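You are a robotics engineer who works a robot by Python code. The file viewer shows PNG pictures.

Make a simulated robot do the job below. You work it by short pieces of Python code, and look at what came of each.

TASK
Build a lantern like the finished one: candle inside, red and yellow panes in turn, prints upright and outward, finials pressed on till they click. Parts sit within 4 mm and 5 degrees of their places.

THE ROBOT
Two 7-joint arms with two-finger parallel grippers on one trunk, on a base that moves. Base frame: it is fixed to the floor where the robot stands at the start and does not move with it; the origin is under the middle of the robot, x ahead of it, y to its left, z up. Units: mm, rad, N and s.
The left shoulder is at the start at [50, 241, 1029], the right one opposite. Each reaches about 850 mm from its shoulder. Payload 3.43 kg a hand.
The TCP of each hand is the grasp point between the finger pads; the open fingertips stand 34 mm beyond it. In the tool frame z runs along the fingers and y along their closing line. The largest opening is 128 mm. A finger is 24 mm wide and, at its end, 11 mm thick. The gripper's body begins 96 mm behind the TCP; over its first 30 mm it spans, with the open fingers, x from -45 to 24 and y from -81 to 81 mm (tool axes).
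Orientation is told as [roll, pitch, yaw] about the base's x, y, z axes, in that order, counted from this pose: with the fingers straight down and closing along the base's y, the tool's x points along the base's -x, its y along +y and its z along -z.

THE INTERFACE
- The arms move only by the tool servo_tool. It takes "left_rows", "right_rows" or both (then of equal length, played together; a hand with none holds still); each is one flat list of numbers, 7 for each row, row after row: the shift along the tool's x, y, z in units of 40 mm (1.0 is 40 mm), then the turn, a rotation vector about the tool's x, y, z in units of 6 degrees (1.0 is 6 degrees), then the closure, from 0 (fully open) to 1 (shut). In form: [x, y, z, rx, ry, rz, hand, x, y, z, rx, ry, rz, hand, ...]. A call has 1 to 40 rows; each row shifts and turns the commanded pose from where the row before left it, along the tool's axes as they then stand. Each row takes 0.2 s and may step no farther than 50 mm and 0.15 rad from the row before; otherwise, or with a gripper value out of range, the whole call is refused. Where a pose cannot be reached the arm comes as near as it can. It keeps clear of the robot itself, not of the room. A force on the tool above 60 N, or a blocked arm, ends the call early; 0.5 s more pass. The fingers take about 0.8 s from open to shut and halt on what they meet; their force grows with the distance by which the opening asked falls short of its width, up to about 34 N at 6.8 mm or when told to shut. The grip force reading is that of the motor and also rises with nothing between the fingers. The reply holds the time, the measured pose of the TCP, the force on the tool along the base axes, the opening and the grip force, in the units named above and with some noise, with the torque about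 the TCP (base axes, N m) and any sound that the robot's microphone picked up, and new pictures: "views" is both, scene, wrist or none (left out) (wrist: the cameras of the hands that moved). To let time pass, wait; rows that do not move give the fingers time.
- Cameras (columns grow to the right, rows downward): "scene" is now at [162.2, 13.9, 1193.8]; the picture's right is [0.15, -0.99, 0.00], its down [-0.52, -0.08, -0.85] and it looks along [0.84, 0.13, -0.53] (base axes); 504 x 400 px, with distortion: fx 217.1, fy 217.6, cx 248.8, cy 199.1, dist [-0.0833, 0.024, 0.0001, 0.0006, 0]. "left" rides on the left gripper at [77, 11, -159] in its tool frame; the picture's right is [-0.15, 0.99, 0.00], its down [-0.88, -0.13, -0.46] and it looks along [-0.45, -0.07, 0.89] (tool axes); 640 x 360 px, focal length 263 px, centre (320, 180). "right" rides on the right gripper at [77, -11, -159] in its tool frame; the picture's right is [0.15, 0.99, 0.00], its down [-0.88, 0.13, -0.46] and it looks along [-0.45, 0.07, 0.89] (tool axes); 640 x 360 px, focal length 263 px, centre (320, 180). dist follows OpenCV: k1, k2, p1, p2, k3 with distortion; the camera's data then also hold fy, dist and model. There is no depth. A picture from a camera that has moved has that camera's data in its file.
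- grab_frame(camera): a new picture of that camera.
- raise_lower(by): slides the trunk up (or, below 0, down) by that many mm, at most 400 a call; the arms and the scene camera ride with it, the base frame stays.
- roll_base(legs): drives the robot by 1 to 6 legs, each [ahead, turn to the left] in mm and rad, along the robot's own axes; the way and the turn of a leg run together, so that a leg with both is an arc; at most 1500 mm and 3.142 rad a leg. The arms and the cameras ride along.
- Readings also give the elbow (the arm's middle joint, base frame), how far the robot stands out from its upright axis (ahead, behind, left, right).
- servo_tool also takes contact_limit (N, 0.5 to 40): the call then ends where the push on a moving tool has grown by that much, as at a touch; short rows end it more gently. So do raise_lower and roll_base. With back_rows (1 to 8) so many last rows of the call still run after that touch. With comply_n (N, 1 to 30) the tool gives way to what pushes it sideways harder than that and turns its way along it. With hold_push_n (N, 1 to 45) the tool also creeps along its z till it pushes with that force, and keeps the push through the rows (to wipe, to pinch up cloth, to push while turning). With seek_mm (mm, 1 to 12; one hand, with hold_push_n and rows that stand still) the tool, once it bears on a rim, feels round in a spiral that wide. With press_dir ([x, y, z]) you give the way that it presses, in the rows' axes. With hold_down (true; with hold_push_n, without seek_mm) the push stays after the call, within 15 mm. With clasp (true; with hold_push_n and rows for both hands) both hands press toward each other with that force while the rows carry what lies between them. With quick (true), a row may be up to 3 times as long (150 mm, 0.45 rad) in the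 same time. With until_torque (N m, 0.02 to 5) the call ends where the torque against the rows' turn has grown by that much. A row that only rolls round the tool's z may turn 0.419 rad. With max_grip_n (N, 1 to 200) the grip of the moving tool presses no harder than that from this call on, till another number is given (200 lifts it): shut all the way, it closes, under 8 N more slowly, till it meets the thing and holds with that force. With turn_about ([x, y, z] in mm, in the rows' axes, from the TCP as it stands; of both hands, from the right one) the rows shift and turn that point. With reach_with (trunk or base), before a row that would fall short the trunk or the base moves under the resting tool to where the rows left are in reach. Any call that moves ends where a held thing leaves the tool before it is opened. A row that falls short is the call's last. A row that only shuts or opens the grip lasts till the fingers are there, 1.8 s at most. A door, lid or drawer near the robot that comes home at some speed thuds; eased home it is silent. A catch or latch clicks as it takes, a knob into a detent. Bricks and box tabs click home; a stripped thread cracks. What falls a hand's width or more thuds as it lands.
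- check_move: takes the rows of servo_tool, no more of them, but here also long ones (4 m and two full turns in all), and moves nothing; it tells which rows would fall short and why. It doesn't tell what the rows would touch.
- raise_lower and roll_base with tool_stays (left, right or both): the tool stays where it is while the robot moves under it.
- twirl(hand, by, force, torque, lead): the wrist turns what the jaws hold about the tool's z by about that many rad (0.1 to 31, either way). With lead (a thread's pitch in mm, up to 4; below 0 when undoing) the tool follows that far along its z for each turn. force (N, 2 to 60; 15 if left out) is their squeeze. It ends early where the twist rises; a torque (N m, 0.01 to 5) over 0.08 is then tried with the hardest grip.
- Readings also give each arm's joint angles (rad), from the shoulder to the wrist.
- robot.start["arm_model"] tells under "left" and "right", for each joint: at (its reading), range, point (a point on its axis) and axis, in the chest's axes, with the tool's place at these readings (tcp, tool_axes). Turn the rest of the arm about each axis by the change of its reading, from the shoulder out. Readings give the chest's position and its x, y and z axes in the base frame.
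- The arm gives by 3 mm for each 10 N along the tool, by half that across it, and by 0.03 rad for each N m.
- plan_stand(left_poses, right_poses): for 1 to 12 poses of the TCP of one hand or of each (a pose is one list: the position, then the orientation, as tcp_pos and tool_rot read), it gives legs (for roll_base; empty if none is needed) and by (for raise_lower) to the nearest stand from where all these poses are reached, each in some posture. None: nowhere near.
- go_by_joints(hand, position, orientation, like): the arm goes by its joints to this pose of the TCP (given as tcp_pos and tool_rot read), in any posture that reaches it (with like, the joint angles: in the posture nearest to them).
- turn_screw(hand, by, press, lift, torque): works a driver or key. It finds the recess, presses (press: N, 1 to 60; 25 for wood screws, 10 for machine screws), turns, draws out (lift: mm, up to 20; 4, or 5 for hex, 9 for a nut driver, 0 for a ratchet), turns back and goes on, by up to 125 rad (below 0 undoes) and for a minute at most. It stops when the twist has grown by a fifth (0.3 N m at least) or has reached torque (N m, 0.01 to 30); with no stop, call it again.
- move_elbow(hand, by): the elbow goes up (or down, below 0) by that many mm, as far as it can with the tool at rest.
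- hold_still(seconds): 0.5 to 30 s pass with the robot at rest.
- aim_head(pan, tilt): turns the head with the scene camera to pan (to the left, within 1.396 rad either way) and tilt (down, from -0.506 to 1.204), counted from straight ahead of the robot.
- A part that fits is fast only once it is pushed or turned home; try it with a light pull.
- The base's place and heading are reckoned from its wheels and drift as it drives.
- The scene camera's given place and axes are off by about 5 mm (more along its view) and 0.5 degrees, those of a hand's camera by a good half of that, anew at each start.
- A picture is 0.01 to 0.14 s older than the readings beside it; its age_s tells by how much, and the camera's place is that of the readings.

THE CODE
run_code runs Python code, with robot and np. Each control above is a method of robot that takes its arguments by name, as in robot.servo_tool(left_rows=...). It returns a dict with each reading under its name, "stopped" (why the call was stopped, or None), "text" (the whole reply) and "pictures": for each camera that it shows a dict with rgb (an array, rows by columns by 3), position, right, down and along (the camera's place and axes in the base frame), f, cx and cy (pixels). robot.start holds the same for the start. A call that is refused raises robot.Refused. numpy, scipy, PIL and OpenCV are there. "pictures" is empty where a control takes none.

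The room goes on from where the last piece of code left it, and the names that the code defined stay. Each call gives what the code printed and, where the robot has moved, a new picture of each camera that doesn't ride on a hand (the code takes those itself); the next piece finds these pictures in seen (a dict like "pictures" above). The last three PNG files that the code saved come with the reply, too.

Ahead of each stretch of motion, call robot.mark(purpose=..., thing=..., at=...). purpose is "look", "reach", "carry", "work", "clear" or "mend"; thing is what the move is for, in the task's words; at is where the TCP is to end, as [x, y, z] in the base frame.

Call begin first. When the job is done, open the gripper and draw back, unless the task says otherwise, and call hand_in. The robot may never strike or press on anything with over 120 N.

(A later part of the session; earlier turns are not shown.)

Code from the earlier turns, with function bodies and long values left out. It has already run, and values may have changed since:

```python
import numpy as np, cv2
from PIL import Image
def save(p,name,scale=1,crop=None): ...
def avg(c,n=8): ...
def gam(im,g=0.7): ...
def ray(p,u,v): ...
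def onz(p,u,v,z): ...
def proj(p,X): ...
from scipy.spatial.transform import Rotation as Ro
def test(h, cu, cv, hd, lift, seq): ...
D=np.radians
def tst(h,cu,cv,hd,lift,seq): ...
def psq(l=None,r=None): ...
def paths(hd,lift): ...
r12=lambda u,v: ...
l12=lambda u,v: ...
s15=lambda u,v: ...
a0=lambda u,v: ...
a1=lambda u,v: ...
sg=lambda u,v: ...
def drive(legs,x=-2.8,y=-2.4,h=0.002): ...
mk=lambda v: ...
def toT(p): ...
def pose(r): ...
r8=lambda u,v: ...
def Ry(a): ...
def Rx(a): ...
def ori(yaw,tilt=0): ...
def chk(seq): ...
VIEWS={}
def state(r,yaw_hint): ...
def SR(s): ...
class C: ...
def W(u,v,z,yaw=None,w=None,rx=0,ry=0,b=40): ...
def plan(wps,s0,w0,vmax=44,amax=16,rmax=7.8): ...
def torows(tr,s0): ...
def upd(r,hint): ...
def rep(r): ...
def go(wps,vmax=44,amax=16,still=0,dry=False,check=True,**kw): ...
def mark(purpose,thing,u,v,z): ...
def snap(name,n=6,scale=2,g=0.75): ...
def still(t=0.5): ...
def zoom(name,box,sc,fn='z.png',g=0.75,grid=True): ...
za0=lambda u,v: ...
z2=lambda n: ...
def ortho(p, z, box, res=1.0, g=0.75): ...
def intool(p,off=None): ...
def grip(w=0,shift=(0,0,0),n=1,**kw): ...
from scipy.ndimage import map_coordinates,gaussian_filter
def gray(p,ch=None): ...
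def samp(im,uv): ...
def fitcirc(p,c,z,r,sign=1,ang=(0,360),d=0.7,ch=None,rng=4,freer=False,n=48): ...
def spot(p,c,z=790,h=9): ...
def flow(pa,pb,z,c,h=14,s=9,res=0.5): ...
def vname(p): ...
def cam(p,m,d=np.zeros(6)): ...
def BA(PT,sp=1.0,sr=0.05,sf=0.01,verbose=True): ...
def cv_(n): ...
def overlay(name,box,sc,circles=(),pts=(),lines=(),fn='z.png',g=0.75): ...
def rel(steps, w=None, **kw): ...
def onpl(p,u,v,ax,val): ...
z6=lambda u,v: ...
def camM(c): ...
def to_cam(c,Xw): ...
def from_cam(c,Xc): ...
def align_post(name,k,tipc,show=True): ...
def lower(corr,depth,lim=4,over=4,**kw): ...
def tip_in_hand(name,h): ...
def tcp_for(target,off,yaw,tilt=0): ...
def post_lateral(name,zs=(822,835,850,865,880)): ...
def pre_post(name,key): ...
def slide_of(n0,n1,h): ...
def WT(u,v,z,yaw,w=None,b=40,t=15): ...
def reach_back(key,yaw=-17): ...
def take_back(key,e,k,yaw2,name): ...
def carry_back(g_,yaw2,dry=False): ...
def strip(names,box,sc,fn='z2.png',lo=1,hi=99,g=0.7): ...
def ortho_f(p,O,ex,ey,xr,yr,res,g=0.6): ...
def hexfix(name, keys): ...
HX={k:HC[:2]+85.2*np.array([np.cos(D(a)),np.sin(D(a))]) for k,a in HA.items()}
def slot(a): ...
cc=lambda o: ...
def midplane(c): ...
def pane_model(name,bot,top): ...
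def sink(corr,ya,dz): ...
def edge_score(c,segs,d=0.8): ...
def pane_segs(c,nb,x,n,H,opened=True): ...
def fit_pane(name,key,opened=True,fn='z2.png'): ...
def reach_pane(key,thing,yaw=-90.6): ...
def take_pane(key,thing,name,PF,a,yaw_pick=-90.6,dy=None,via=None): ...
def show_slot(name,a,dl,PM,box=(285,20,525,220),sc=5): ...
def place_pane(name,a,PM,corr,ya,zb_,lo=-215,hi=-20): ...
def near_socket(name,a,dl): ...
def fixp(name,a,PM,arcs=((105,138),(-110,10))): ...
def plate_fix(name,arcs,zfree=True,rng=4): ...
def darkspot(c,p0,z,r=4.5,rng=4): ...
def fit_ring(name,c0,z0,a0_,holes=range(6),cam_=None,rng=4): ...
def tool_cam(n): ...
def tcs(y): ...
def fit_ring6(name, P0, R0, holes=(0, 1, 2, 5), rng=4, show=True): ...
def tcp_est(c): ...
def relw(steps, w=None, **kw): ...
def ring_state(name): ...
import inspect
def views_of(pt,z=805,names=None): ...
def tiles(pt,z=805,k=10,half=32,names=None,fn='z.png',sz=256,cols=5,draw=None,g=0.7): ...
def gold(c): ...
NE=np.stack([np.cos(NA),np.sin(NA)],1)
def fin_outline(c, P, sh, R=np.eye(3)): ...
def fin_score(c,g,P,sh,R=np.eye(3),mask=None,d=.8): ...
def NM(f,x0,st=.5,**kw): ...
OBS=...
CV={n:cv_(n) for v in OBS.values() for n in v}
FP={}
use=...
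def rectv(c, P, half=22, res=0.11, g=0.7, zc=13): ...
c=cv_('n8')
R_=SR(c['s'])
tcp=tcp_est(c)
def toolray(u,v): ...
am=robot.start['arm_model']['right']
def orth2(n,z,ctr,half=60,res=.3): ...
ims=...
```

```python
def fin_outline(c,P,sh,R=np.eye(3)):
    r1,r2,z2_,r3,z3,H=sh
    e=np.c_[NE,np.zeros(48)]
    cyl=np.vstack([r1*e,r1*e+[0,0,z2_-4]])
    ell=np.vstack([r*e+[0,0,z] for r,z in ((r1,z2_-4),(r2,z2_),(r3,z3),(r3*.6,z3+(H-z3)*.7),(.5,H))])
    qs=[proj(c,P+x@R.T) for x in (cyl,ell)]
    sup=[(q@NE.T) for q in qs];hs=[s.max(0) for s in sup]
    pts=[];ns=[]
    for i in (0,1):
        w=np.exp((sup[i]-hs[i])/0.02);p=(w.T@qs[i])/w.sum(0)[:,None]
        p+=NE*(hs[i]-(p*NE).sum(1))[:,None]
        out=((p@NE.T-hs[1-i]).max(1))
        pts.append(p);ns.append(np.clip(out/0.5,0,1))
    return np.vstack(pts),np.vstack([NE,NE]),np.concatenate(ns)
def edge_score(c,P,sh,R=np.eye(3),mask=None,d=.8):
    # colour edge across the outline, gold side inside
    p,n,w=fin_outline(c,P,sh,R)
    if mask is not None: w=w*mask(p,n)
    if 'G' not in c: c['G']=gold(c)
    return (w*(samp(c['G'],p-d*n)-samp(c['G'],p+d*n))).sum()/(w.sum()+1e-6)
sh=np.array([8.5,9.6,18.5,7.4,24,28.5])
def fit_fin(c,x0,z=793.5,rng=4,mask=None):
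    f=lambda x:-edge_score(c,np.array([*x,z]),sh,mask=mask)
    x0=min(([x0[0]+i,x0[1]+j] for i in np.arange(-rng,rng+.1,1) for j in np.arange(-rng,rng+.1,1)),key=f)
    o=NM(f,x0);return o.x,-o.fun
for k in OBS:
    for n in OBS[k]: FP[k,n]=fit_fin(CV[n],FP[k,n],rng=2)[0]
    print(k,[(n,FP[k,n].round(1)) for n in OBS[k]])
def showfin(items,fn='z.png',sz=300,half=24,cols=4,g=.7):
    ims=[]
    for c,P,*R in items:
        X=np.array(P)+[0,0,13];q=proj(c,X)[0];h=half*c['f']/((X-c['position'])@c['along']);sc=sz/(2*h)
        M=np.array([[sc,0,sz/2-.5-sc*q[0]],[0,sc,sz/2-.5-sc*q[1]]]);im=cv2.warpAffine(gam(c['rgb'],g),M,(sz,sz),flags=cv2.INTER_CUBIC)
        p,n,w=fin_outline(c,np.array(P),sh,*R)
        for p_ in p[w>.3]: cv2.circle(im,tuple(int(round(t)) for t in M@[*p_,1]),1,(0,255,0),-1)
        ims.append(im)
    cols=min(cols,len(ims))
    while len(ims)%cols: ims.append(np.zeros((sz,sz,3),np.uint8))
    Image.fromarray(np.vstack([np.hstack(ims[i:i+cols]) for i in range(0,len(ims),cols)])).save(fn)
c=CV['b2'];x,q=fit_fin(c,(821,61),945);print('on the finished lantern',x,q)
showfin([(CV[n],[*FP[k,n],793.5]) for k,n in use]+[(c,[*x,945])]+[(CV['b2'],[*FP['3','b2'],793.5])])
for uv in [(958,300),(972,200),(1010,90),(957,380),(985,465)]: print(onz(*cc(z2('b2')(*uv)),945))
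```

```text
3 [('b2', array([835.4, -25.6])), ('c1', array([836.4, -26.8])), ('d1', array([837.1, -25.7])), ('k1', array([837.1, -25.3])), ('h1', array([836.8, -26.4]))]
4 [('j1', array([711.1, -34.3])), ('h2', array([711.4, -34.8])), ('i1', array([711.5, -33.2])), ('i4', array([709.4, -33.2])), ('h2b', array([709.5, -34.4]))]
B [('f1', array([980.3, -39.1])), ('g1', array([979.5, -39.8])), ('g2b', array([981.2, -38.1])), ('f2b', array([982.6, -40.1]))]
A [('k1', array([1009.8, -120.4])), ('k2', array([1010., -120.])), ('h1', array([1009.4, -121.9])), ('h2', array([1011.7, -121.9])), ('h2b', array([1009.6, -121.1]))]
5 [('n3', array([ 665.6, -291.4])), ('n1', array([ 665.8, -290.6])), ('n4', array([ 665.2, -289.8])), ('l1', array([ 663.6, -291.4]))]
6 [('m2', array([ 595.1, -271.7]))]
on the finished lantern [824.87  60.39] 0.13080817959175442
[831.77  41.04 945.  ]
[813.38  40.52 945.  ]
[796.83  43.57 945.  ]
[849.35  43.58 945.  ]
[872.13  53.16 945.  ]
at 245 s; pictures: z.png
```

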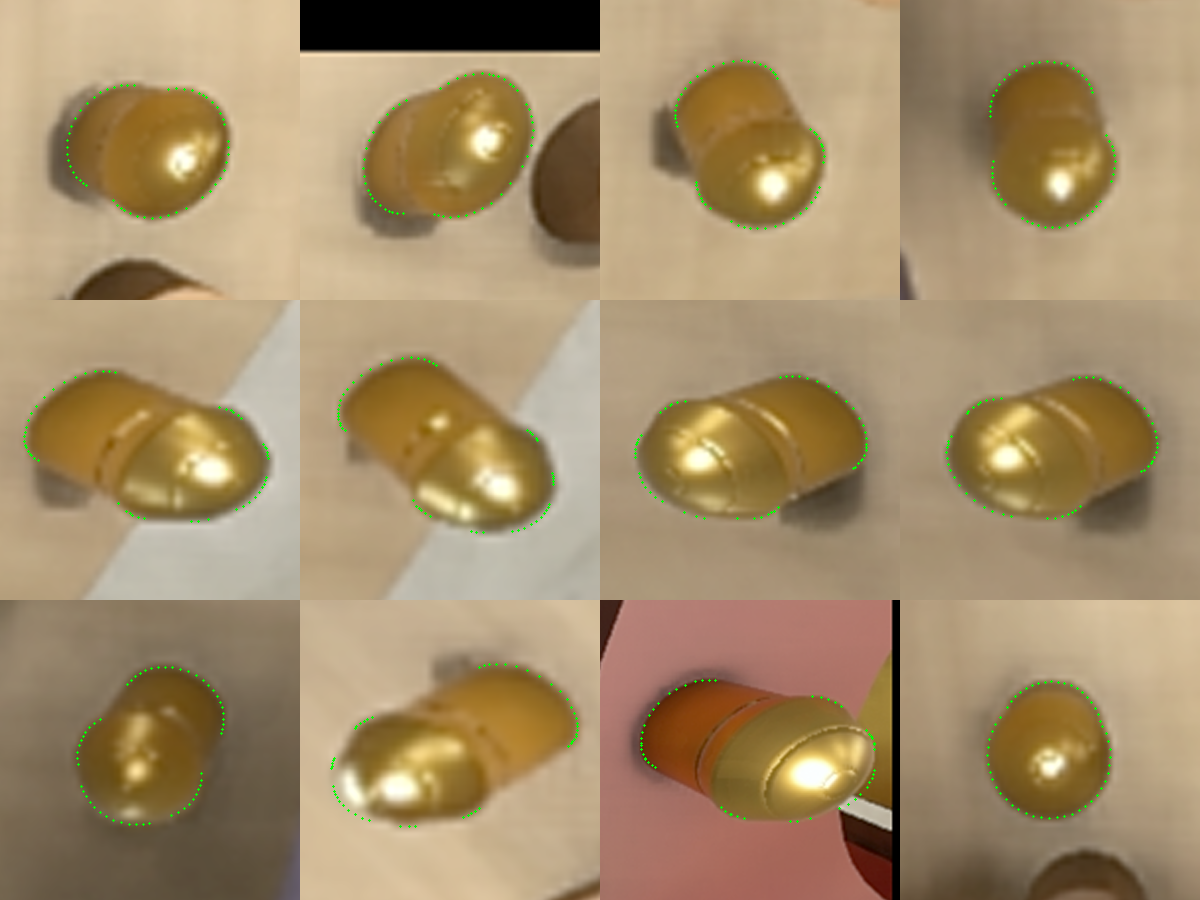

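```python
FIN={'3':(836.5,-25.9),'4':(710.8,-34.1),'B':(980.9,-39.3),'A':(1010,-121),'5':(665.2,-290.8),'6':(595.1,-271.7)}
def tipc(c):
    R=SR(c['s']);t,n=midplane(c);p=c['position']+R@np.array([-72.3,12.3,183.]);return p-n*((p-t)@n)
c=cv_('n8');print('tip centre rel. to TCP reading (tool axes)',SR(c['s']).T@(tipc(c)-c['s'][:3]))
for n in ['j1','m1','l1','g1','b1','k1']:
    c=cv_(n);print(n,c['s'].round(1),SR(c['s']).T@(tipc(c)-c['s'][:3]))
u,v=FIN['4']
path=[W(728,374,1030,-91.8,60),W(712,50,1030,-90,30,b=70),W(u,v,950,-90,30,b=50),W(u,v+2,855,-90,30)]
go(path,dry=True)
```

```text
tip centre rel. to TCP reading (tool axes) [ 3.83 -1.18 26.97]
j1 [ 649.3 -130.8  885.4  -90.4    0.1    0. ] [ 2.24 -0.87 24.42]
m1 [ 647.9 -225.6  882.   -90.9    0.2    0.3] [ 1.49 -2.48 24.47]
l1 [ 746.6 -228.5  884.8  -90.6    0.2   -0.3] [ 1.09 -2.06 23.93]
g1 [ 940.4 -132.3  878.8  -17.     0.2  -14.7] [ 3.48 -1.97 24.95]
b1 [865.3 -24.8 878.9 -15.1  -0.2   0.2] [ 1.94 -0.37 23.89]
k1 [ 747.5 -131.6  884.8  -90.    -0.1    0. ] [ 2.54  0.15 25.96]
16 every row is in reach
at 245 s; pictures: scene
```

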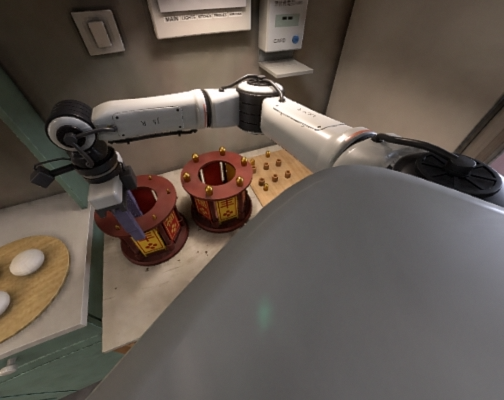

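```python
TIPO=np.array([2.3,-1.2,24.7])
def grasp_tcp(k,yaw,tilt=0,depth=12,xoff=0):
    R=ori(yaw,tilt);return np.array([*FIN[k],812.])-R@(TIPO-[xoff,0,depth])
def fin_corr(name,k,depth=12,xoff=0,mask=None):
    c=cv_(name);x,q=fit_fin(c,FIN[k],mask=mask);R=SR(c['s'])
    G=np.array([*x,812.]);d=G-(tipc(c)-R@[xoff,0,depth])
    print('finial',x,round(q,3),'move',d);showfin([(c,[*x,793.5])],sz=500);return x,d
g=grasp_tcp('4',-90);print(g)
mark('clear','top ring',728,374,1030)
grip(60,n=2)
assert C.r['right_width']>56
mark('reach','finial',*g)
go([W(728,374,1030,-91.8,60),W(712,50,1030,-90,29,b=70),W(g[0],g[1],950,-90,29,b=50),W(g[0],g[1],g[2]+30,-90,29)],still=1)
snap('o1');x4,d4=fin_corr('o1','4')
```

```text
[712.  -36.4 824.7]
t245.5 at [728.17 374.28 960.2  -91.79  -0.17  -0.11] F [-0.41 -0.75 -0.4 ] w 59.9 gf 0.0 q [1.44, 0.548, -1.417, 1.58, -1.681, 1.656, 0.03] elb [ 706.   77. 1171.] ["right joints allow a turn about the tool's z of: [2.967, -2.967]"]
t249.1 at [711.98 -36.88 851.   -90.3   -0.06   0.29] F [ 0.16 -0.93 -0.7 ] w 28.8 gf 0.1 q [1.154, 1.789, -1.634, 2.066, -1.721, 1.114, -0.707] elb [ 524. -230. 1223.] ["right joints allow a turn about the tool's z of: [3.665, -2.269]"]
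finial [710.29 -33.49] 0.126 move [ -0.25   0.32 -26.28]
at 249 s; pictures: scene, r.png, z.png
```

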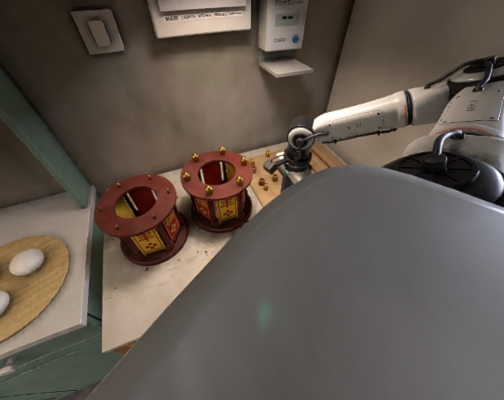

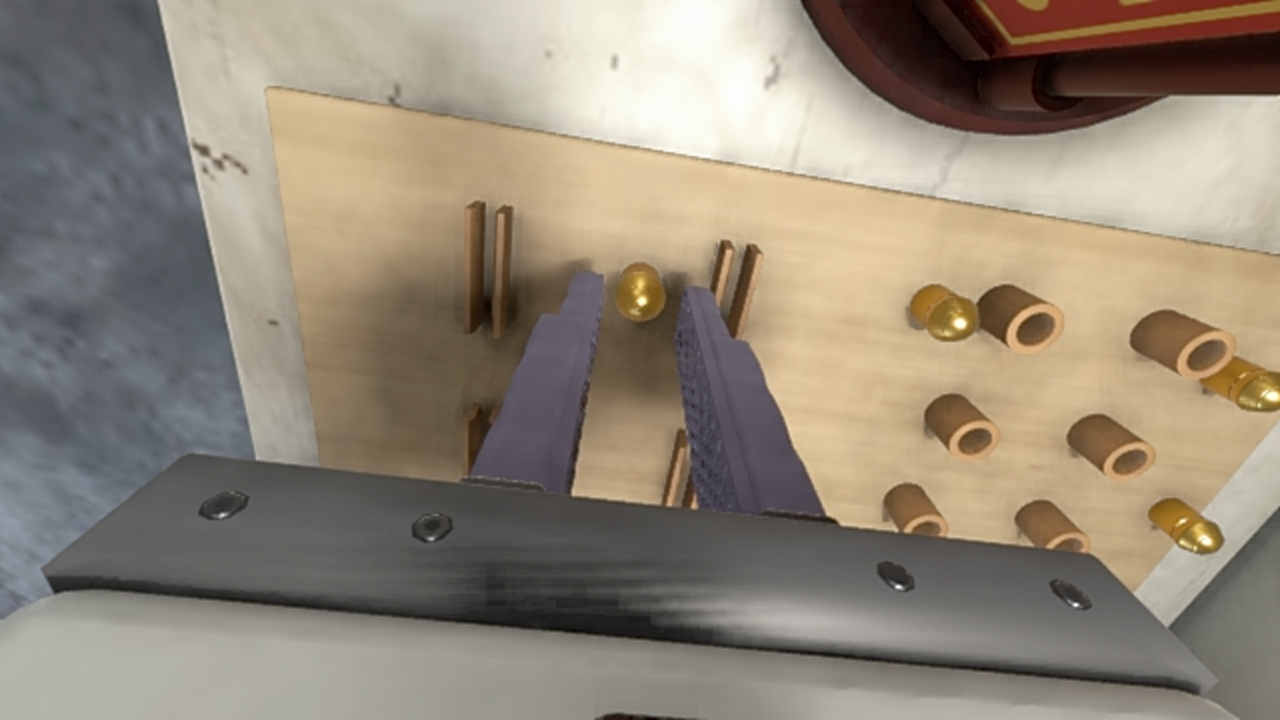

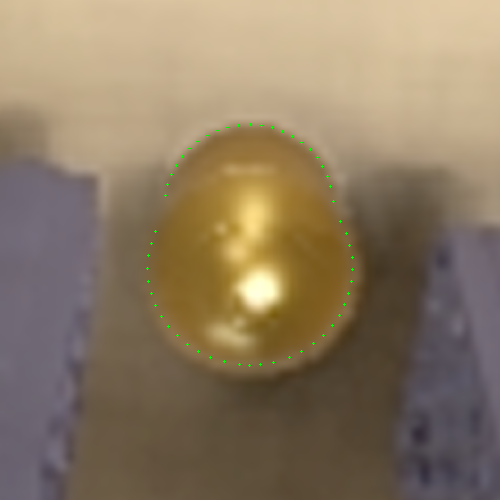

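```python
VIEWS['sc_o1']=toT(avg('scene',8));zoom('sc_o1',(85,140,265,275),7,fn='z1.png')
r=rel([(0.1,0,-14),(0,0,-8),(0,0,-4)],contact_limit=6)
if not r['stopped']:
    snap('o2',scale=0);x4,d4=fin_corr('o2','4')
```

```text
z1.png box (85, 140, 265, 275) scale 7
t250.6 at [711.24 -36.37 825.3  -90.3   -0.06   0.29] F [-0.14 -0.28 -1.2 ] w 28.8 gf 0.1 q [1.114, 1.747, -1.676, 2.033, -1.759, 1.037, -0.684] elb [ 534. -225. 1216.] ["right joints allow a turn about the tool's z of: [3.665, -2.269]"]
finial [710.31 -34.03] 0.102 move [ 0.08 -0.31 -0.98]
at 251 s; pictures: scene, z1.png, z.png
```

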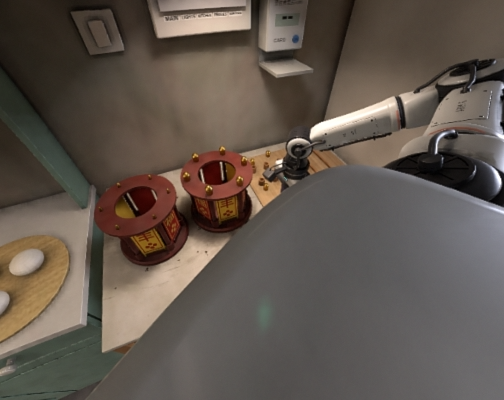

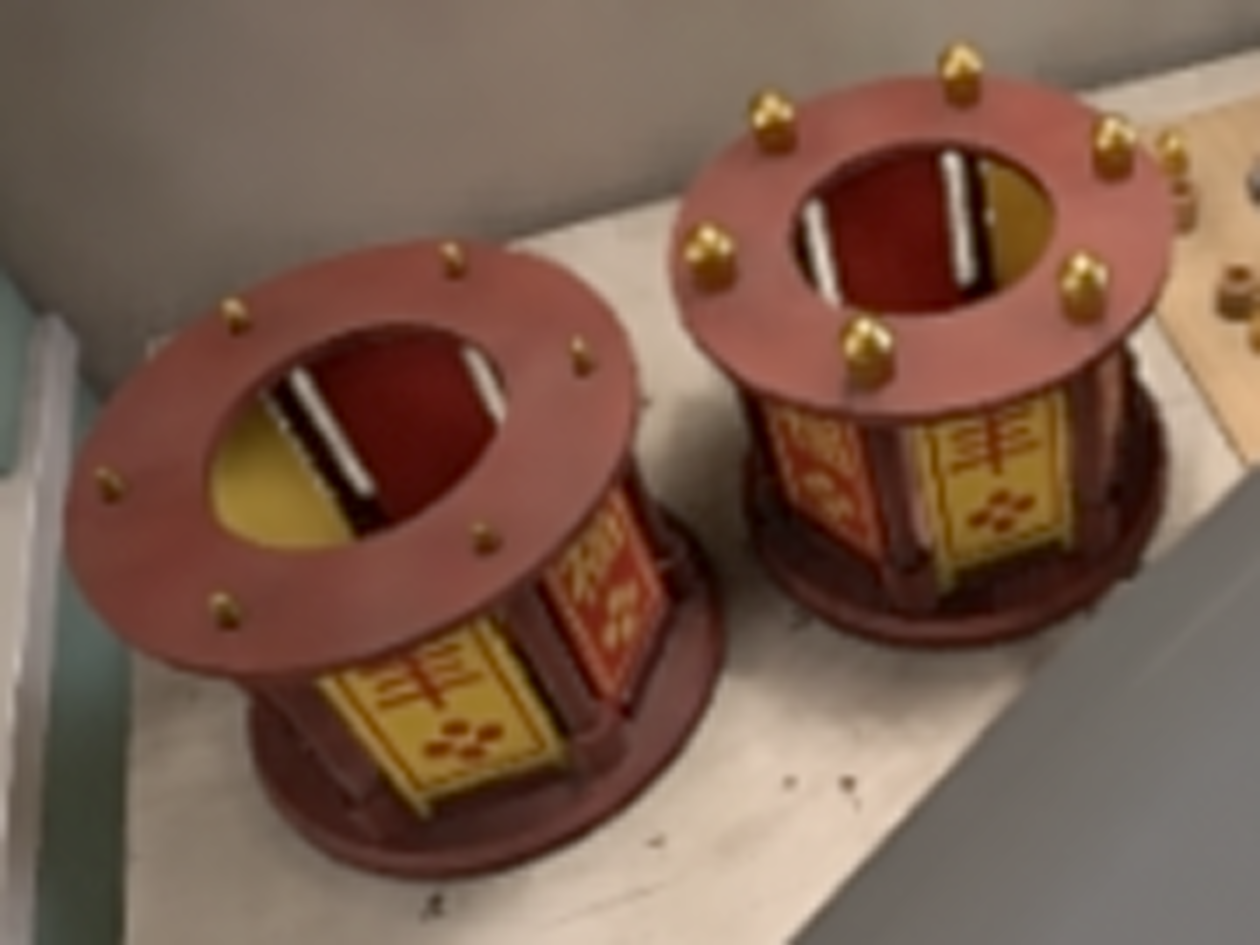

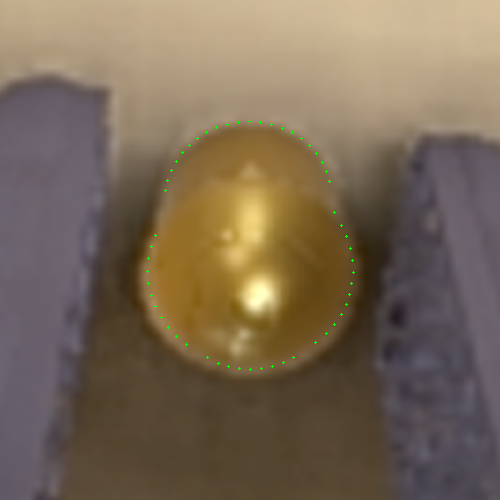

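```python
grip(0,n=2)
snap('o3',scale=0);c=cv_('o3');showfin([(cv_('o2'),[*x4,793.5]),(c,[*x4,793.5])],sz=600)
```

```text
t251.6 at [711.24 -36.37 825.2  -90.3   -0.06   0.29] F [0.82 0.08 0.1 ] w 18.2 gf 34.1 q [1.114, 1.747, -1.676, 2.033, -1.759, 1.037, -0.684] elb [ 534. -225. 1216.] ["right joints allow a turn about the tool's z of: [3.665, -2.269]"]
at 252 s; pictures: scene, z.png
```

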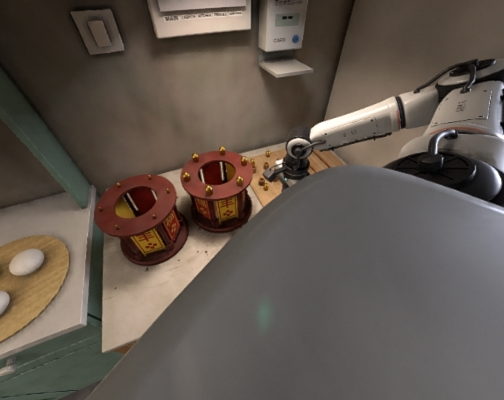

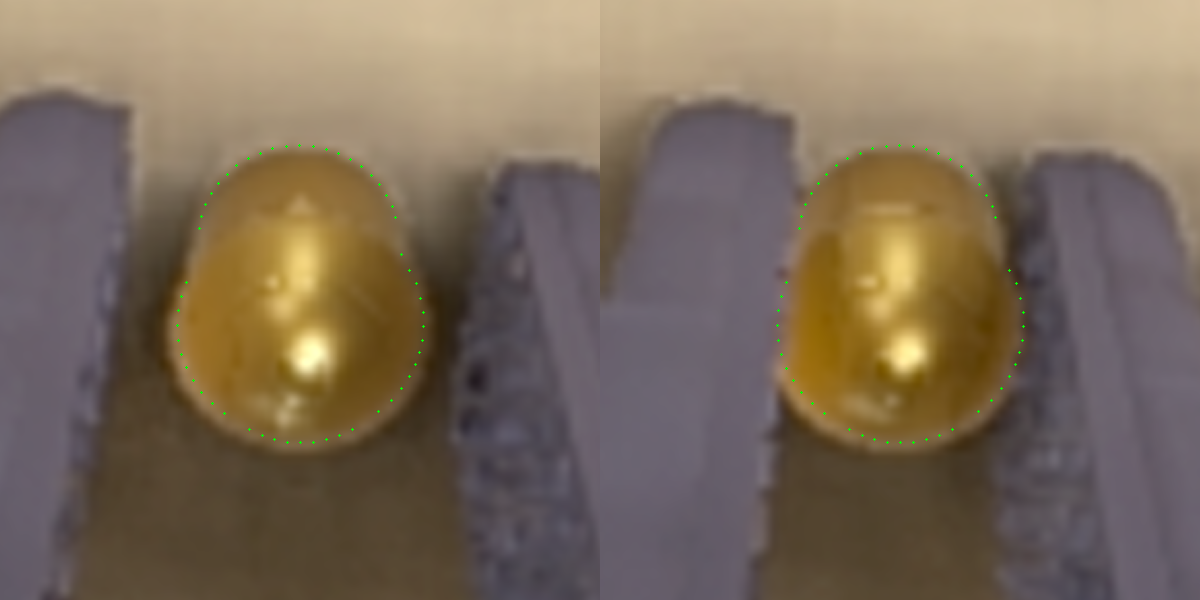

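```python
def hold_rec(name,x):
    c=cv_(name);P=np.array([*x,793.5]);C.fc=to_cam(c,P);C.fR=camM(c).T;C.off=SR(c['s']).T@(P-c['s'][:3]);print('foot in tool axes',C.off)
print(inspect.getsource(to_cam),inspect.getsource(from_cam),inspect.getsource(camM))
hold_rec('o3',(710.2,-34.3))
tg=tcp_for([*HX['s0'],976],C.off,-90);print(tg)
mark('carry','finial',tg[0],tg[1],tg[2]-31)
go([W(708,-32,940,-90,b=60),W(708,70,1035,-90,b=70),W(tg[0]-2,tg[1]-40,1035,-90,b=30),W(*tg,-90)],still=1)
snap('o4');c=cv_('o4');Pf=from_cam(c,C.fc);print(Pf);showfin([(c,Pf)],sz=700,half=30)
```

```text
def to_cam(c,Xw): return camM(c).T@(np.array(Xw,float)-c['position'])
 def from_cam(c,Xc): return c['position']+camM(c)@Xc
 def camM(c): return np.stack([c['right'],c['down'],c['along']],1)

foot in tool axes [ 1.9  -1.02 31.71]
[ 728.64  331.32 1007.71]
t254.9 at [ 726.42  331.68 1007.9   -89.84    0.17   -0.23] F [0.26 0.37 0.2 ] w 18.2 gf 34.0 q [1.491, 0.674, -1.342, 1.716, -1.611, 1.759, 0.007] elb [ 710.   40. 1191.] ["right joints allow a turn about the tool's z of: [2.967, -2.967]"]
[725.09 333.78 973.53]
at 255 s; pictures: scene, r.png, z.png
```

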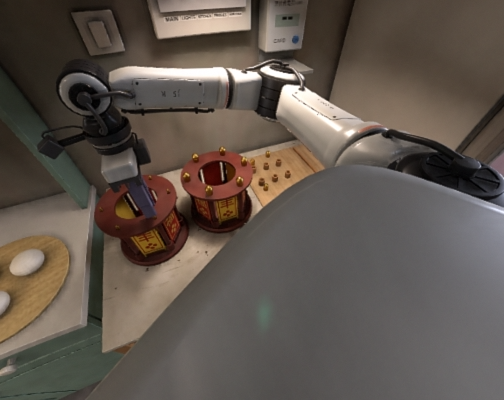

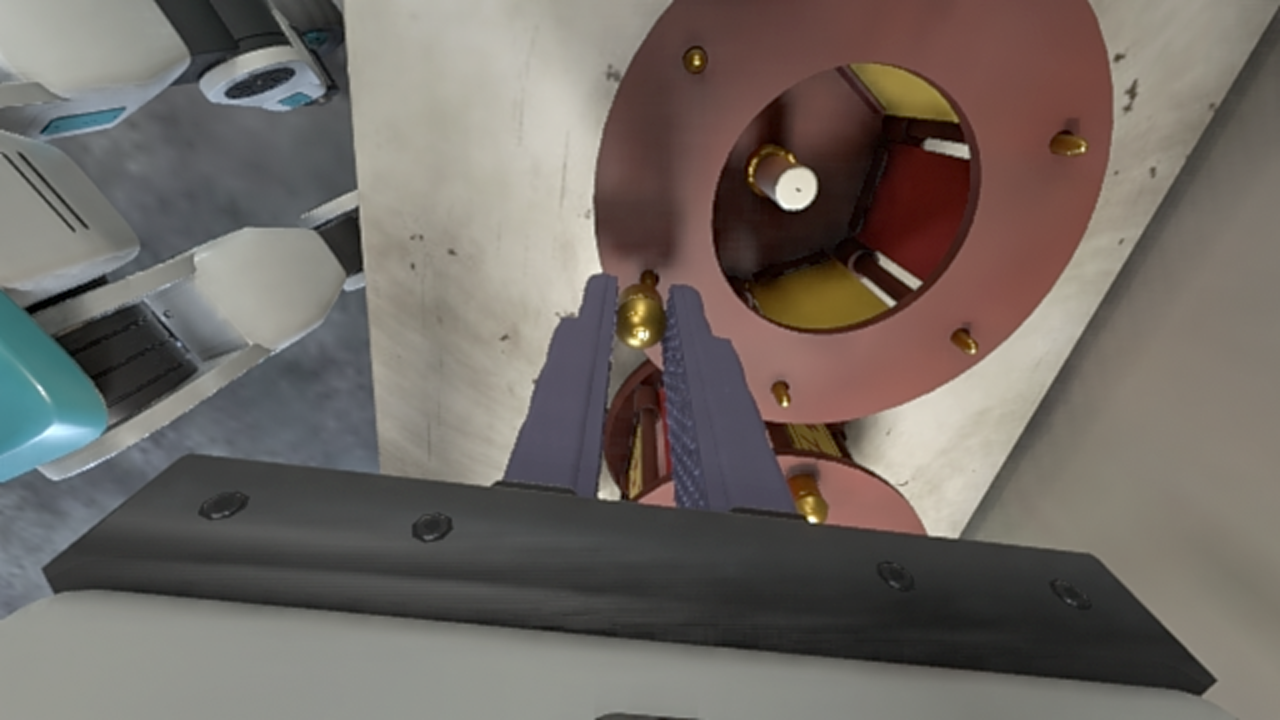

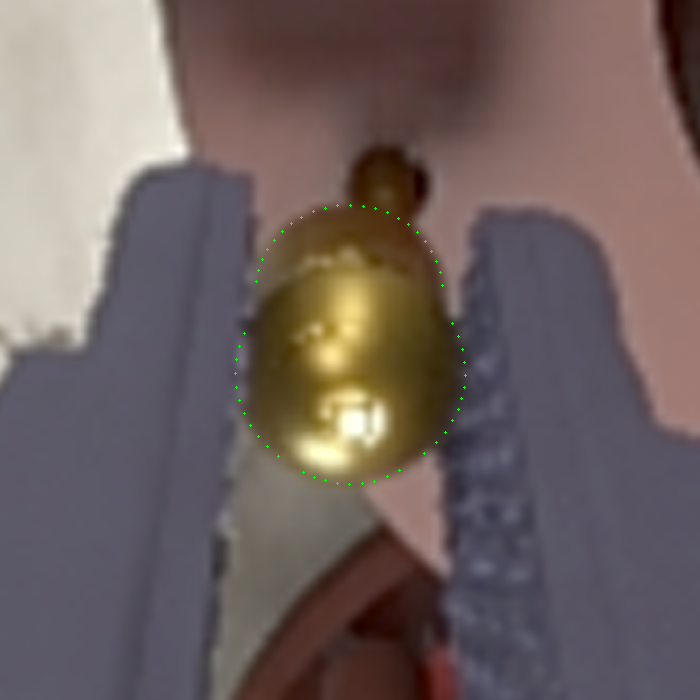

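```python
def free_mask(c,uv):
    # not behind the fingers or the gripper's body (pixel test)
    u,v=uv[:,0],uv[:,1]
    body=v>222+(u-95)*0.106-4
    fing=(v>128)&(u>292-(v-135)*0.5-8)&(u<350+(v-140)*0.5+8)
    return (~body)&(~fing)&(u>3)&(u<636)&(v>3)
def ring_fit(c,x0=(803.05,372.8,945),rng=4,tilt=False):
    rgb=np.sqrt(c['rgb'].astype(float)+2)
    a=D(np.arange(0,360,3.));e=np.stack([np.cos(a),np.sin(a),0*a],1)
    P0=np.array(x0,float);ms=[free_mask(c,proj(c,P0+r*e)) for r in (103,54.3)]
    def sc(x):
        R=Ro.from_rotvec([D(x[3]),D(x[4]),0]).as_matrix() if len(x)>3 else np.eye(3);s=0
        for r,m in zip((103,54.3),ms):
            ee=e[m]@R.T;p=proj(c,x[:3]+r*ee);n=proj(c,x[:3]+(r+1)*ee)-p
            t=proj(c,x[:3]+r*(ee+.01*np.cross([0,0,1],ee)))-p;t/=np.linalg.norm(t,axis=1)[:,None];n=np.c_[-t[:,1],t[:,0]]
            o,i=p+.7*n,p-.7*n
            s+=np.sum(np.sqrt(sum((map_coordinates(rgb[:,:,k],o.T[::-1],order=1)-map_coordinates(rgb[:,:,k],i.T[::-1],order=1))**2 for k in range(3)))**.7)
        return -s/sum(m.sum() for m in ms)
    x=min((P0+[i,j,k] for i in range(-rng,rng+1) for j in range(-rng,rng+1) for k in (-3,-1.5,0,1.5,3)),key=sc)
    o=NM(sc,x)
    if tilt: o=NM(sc,np.r_[o.x,0,0],st=.3)
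    return o.x,-o.fun
def pin_outline(c,P,r=3.6,h1=8.5,h2=13.5):
    e=np.c_[NE,np.zeros(48)];q=proj(c,P+np.vstack([r*e,r*e+[0,0,h1],1.3*e+[0,0,h2]]))
    s=q@NE.T;hs=s.max(0);w=np.exp((s-hs)/.02);p=(w.T@q)/w.sum(0)[:,None];return p+NE*(hs-(p*NE).sum(1))[:,None],NE
def pin_fit(c,x0,z,rng=2.5,mask=None,**kw):
    if 'G' not in c: c['G']=gold(c)
    def f(x):
        p,n=pin_outline(c,np.array([*x,z]),**kw);w=np.ones(48) if mask is None else mask(p,n)*1.
        return -(w*(samp(c['G'],p-.8*n)-samp(c['G'],p+.8*n))).sum()/(w.sum()+1e-6)
    x=min(([x0[0]+i,x0[1]+j] for i in np.arange(-rng,rng+.1,.5) for j in np.arange(-rng,rng+.1,.5)),key=f)
    o=NM(f,x,st=.3);return o.x,-o.fun
def pins_view(name,target=None,show=True):
    c=cv_(name);x,q=ring_fit(c);print('ring',x,round(q,2));dl=x[:2]-[803.05,372.8];out={};ims=[]
    for k in HX:
        p=np.array([*(HX[k]+dl),x[2]]);uv=proj(c,np.array([p,p+[0,0,13]]))
        if not free_mask(c,uv).all() and k!=target: continue
        if k==target: y,q=p[:2],0
        else:
            y,q=pin_fit(c,p[:2],x[2]);out[k]=y-p[:2];print(k,'pin off its nominal place by',out[k],round(q,3))
        X=np.array([*y,x[2]+5]);qq=proj(c,X)[0];sc=300/(2*14*c['f']/((X-c['position'])@c['along']))
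        M=np.array([[sc,0,149.5-sc*qq[0]],[0,sc,149.5-sc*qq[1]]]);im=cv2.warpAffine(gam(c['rgb'],.6),M,(300,300),flags=cv2.INTER_CUBIC)
        for p_ in pin_outline(c,np.array([*y,x[2]]))[0]: cv2.circle(im,tuple(int(round(t)) for t in M@[*p_,1]),1,(0,255,0),-1)
        cv2.putText(im,k,(4,16),0,.55,(255,255,255),1);ims.append(im)
    while len(ims)%3: ims.append(np.zeros((300,300,3),np.uint8))
    if show: Image.fromarray(np.vstack([np.hstack(ims[i:i+3]) for i in range(0,len(ims),3)])).save('z1.png')
    return x,out
x,out=pins_view('o4','s0');print(ring_fit(cv_('o4'),x,rng=0,tilt=True))
overlay('o4',(280,0,580,230),4,[(x,103),(x,54.3)],fn='z2.png')
print('needs',HX['s0']+x[:2]-[803.05,372.8]-Pf[:2],'foot over ring',Pf[2]-x[2])
```

```text
ring [803.99 374.31 944.55] 3.22
s1 pin off its nominal place by [-0.04  1.01] 0.21
s2 pin off its nominal place by [-1.18  0.66] 0.201
s3 pin off its nominal place by [-1.26 -0.76] 0.194
s5 pin off its nominal place by [-0.53 -0.57] 0.205
(array([803.97, 374.29, 944.37,  -0.04,  -0.15]), np.float64(3.2324048293496648))
needs [3.47 0.95] foot over ring 28.98130167526108
at 255 s; pictures: z1.png, z2.png
```

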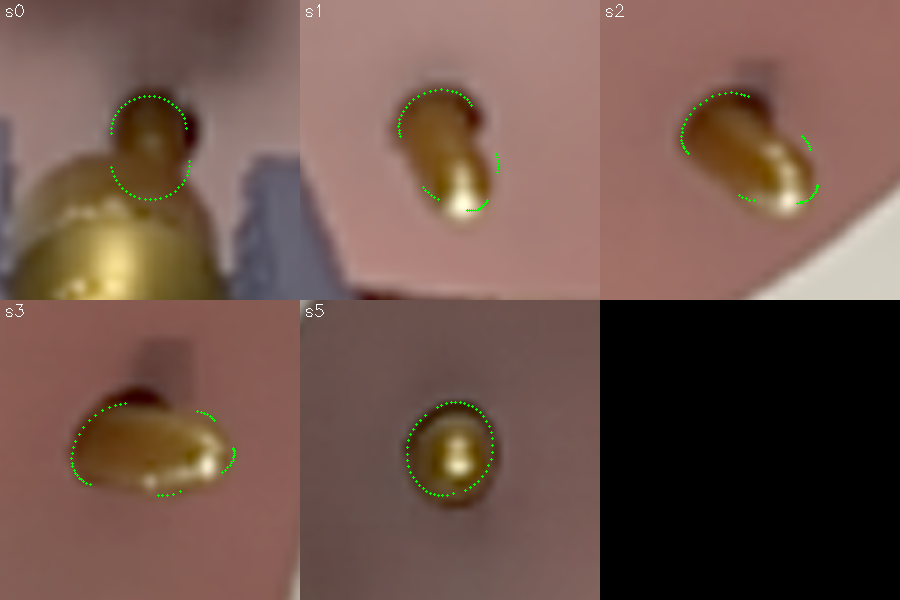

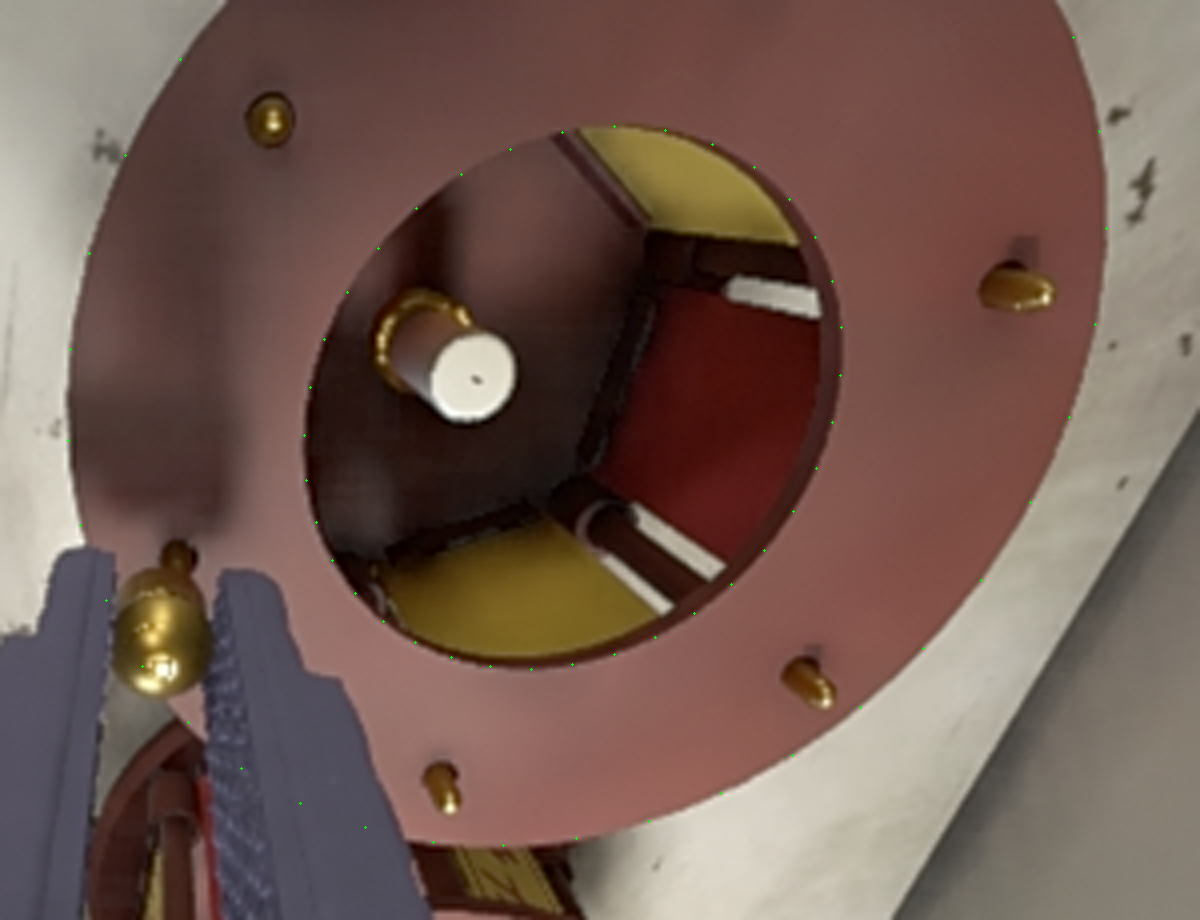

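```python
POFF={'s0':np.array([-.3,.1]),'s1':np.array([-.3,.6]),'s2':np.array([-.9,.3]),'s3':np.array([-.9,-.7]),'s4':np.array([0.,-.6]),'s5':np.array([-.5,-.6])}
def need(name,k,show=True):
    c=cv_(name);x,q=ring_fit(c);Pf=from_cam(c,C.fc);pin=HX[k]+POFF[k]+x[:2]-[803.05,372.8]
    print('ring',x,round(q,2),'foot',Pf,'needs',pin-Pf[:2],'foot over ring %.1f'%(Pf[2]-x[2]))
    if show:
        X=Pf+[0,0,5];q=proj(c,X)[0];sz=700;sc=sz/(2*30*c['f']/((X-c['position'])@c['along']))
        M=np.array([[sc,0,sz/2-.5-sc*q[0]],[0,sc,sz/2-.5-sc*q[1]]]);im=cv2.warpAffine(gam(c['rgb'],.65),M,(sz,sz),flags=cv2.INTER_CUBIC)
        p,n,w=fin_outline(c,Pf,sh,camM(c)@C.fR)
        for p_ in p[w>.3]: cv2.circle(im,tuple(int(round(t)) for t in M@[*p_,1]),1,(0,255,0),-1)
        for p_ in pin_outline(c,np.array([*pin,x[2]]),r=3.3,h2=15)[0]: cv2.circle(im,tuple(int(round(t)) for t in M@[*p_,1]),1,(0,255,255),-1)
        Image.fromarray(im).save('z.png')
    return pin-Pf[:2],Pf[2]-x[2]
rel([(2.4,.8,-5),(.9,.3,-5)],contact_limit=4)
snap('o5',scale=0);d,h=need('o5','s0')
```

```text
t255.7 at [730.94 332.22 998.5  -89.84   0.06  -0.34] F [-0.27  0.24 -0.1 ] w 18.2 gf 34.0 q [1.475, 0.672, -1.351, 1.702, -1.628, 1.742, -0.009] elb [ 710.   38. 1185.] ["right joints allow a turn about the tool's z of: [2.967, -2.967]"]
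ring [803.66 375.13 945.75] 3.11 foot [728.98 335.16 964.63] needs [-1.06  0.49] foot over ring 18.9
at 256 s; pictures: scene, z.png
```

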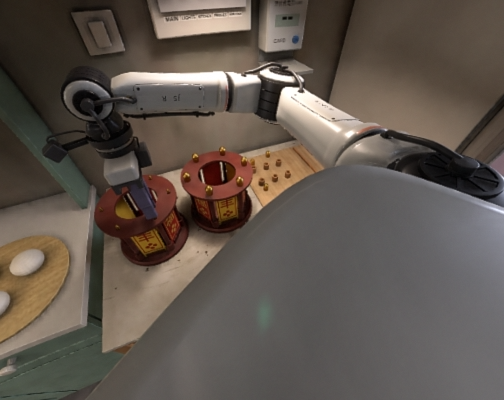

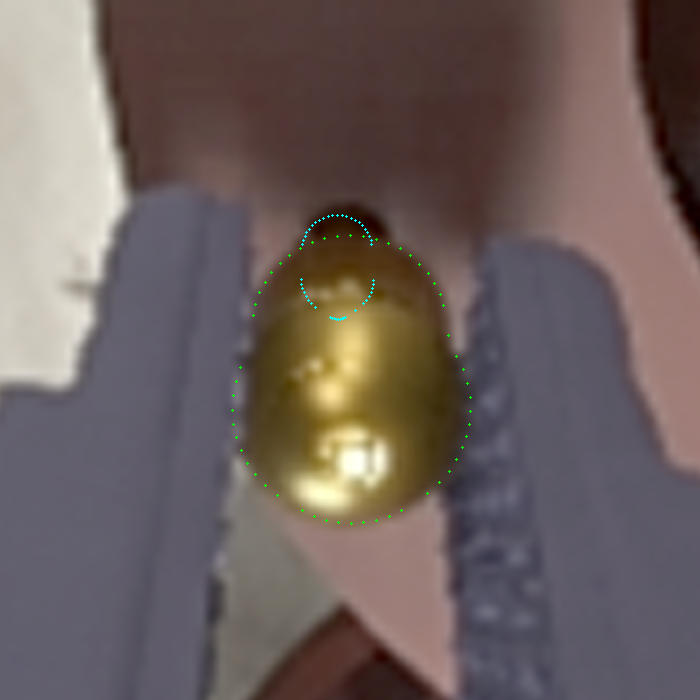

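```python
z0=C.s[2];ZH=z0-h;print('home at TCP z',ZH)
mark('work','finial',C.s[0]+d[0],C.s[1]+d[1],ZH)
r=rel([(-.9,.4,-3),(0,0,-3),(0,0,-3),(0,0,-3),(0,0,-2.5),(0,0,-2.5),(0,0,-2),(0,0,-2)],contact_limit=5)
print('above home',C.s[2]-ZH,r['right_moment'])
snap('o6',scale=0);d,h=need('o6','s0')
```

```text
home at TCP z 979.6165866347116
t257.6 at [730.92 332.73 977.8  -89.84   0.17  -0.23] F [ 0.28 -0.14  1.7 ] w 18.2 gf 34.1 q [1.44, 0.675, -1.368, 1.707, -1.658, 1.707, -0.009] elb [ 708.   35. 1174.] ["right joints allow a turn about the tool's z of: [2.967, -2.967]"]
above home -1.816586634711598 [-0.01, -0.02, 0.0]
ring [804.76 375.03 946.17] 3.07 foot [729.35 335.52 945.35] needs [-0.32  0.04] foot over ring -0.8
at 258 s; pictures: scene, z.png
```

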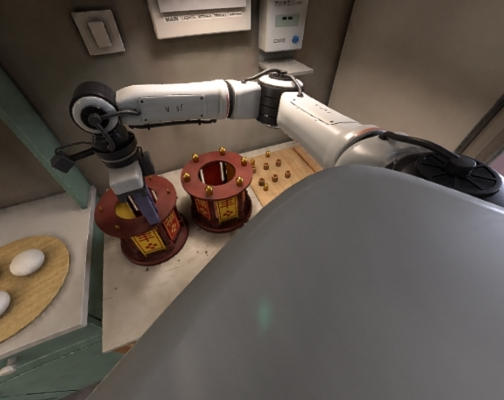

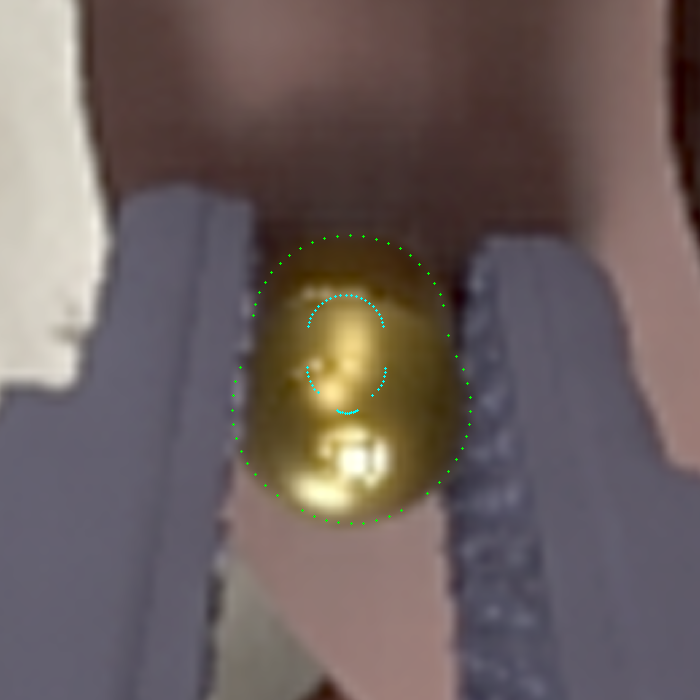

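```python
r=rel([(0,0,-1.5)]*4,contact_limit=18)
print(r['text'][-400:]);print([k for k in r.keys()])
snap('o7',scale=0);d,h=need('o7','s0')
```

```text
t258.7 at [729.61 334.14 977.9  -89.84   0.29  -0.11] F [-0.7 -0.6 12.5] w 18.2 gf 34.9 q [1.436, 0.674, -1.368, 1.707, -1.663, 1.702, -0.009] elb [ 708.   35. 1174.] ["right joints allow a turn about the tool's z of: [2.967, -2.967]", 'heard: snap']
right_elbow: [695.4, 138.6, 1173.5]
right joints allow a turn about the tool's z of: [2.967, -2.967]
trunk travel left (down, up): [-376.0, 25.0]
robot x, y, heading: [194.0, 270.0, 0.699]
stands out: [544.0, 280.0, 525.0, 486.0]
chest position: [191.9, 266.3, 1204.2]
chest axes: [[0.7675, 0.641, 0.001], [-0.641, 0.7675, -0.0004], [-0.001, -0.0004, 1.0]]
head pan, tilt: [-0.949, 0.852]
heard: snap
['stopped', 'text', 'time', 'left_tcp_pos', 'left_tool_rot', 'left_ft_force', 'left_moment', 'left_width', 'left_finger_force', 'left_joint angles', 'left_elbow', 'right_tcp_pos', 'right_tool_rot', 'right_ft_force', 'right_moment', 'right_width', 'right_finger_force', 'right_joint angles', 'right_elbow', "right joints allow a turn about the tool's z of", 'trunk travel left (down, up)', 'robot x, y, heading', 'stands out', 'chest position', 'chest axes', 'head pan, tilt', 'heard', 'pictures']
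ring [804.78 374.14 946.  ] 3.1 foot [729.36 335.12 944.01] needs [-0.32 -0.46] foot over ring -2.0
at 259 s; pictures: scene, z.png
```

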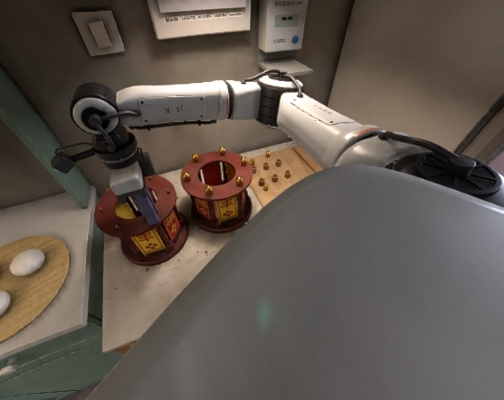

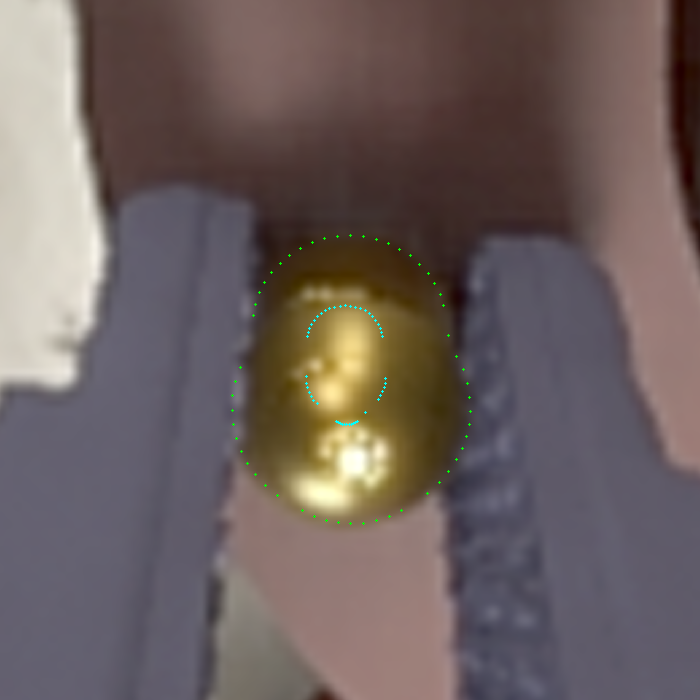

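```python
r=rel([(0,0,3),(0,0,2),(0,0,1.2),(0,0,0),(0,0,0)])
snap('o8',scale=0);d,h=need('o8','s0');print(ring_fit(cv_('o8'),tilt=True))
```

```text
t259.8 at [729.37 333.87 978.1  -89.84   0.17  -0.23] F [-0.48 -0.53 -0.3 ] w 18.2 gf 33.6 q [1.438, 0.674, -1.368, 1.71, -1.662, 1.705, -0.005] elb [ 708.   35. 1174.] ["right joints allow a turn about the tool's z of: [2.967, -2.967]"]
ring [804.56 373.77 946.  ] 3.08 foot [729.02 334.82 944.33] needs [-0.2  -0.53] foot over ring -1.7
(array([804.57, 373.84, 945.77,  -0.16,  -0.19]), np.float64(3.1040310425969633))
at 260 s; pictures: scene, z.png
```

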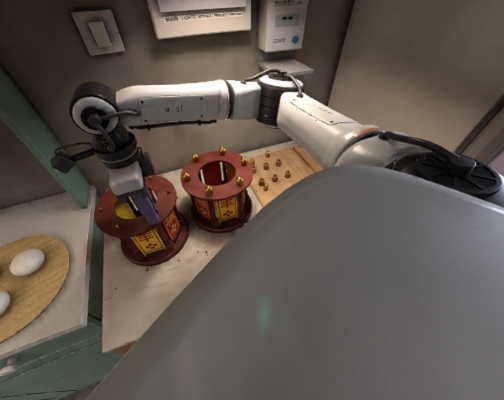

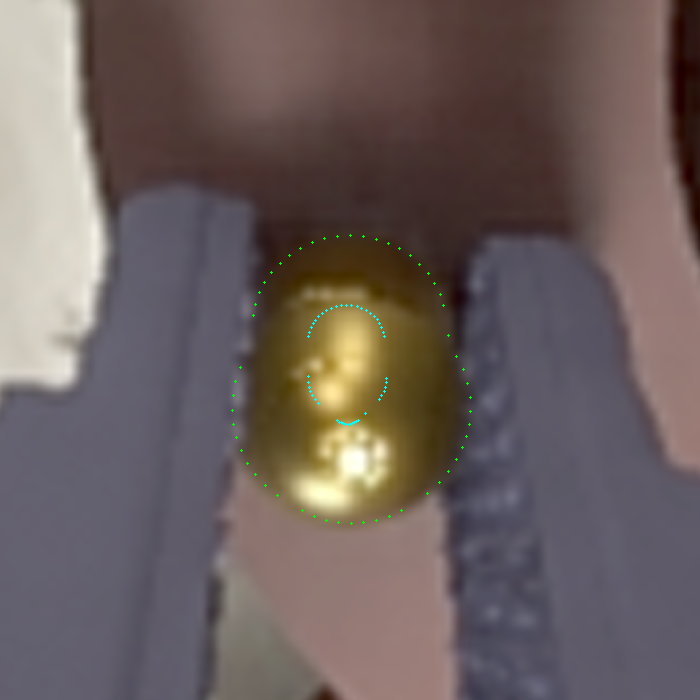

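```python
r=rel([(0,0,2),(0,0,0),(0,0,0),(0,0,0)])
snap('o9',scale=0);d,h=need('o9','s0');print(ring_fit(cv_('o9'),tilt=True))
strip(['o8','o9'],(280,0,580,230),2)
```

```text
t260.7 at [729.47 334.56 978.3  -89.84   0.06  -0.23] F [-0.37  0.26 -0.9 ] w 18.2 gf 34.3 q [1.442, 0.674, -1.367, 1.707, -1.658, 1.709, -0.007] elb [ 706.   35. 1174.] ["right joints allow a turn about the tool's z of: [2.967, -2.967]"]
ring [803.59 373.57 945.86] 2.98 foot [728.02 334.94 945.43] needs [-0.17 -0.85] foot over ring -0.4
(array([803.62, 373.98, 945.94,  -0.63,   0.12]), np.float64(3.101977058215465))
at 261 s; pictures: scene, z.png, z2.png
```

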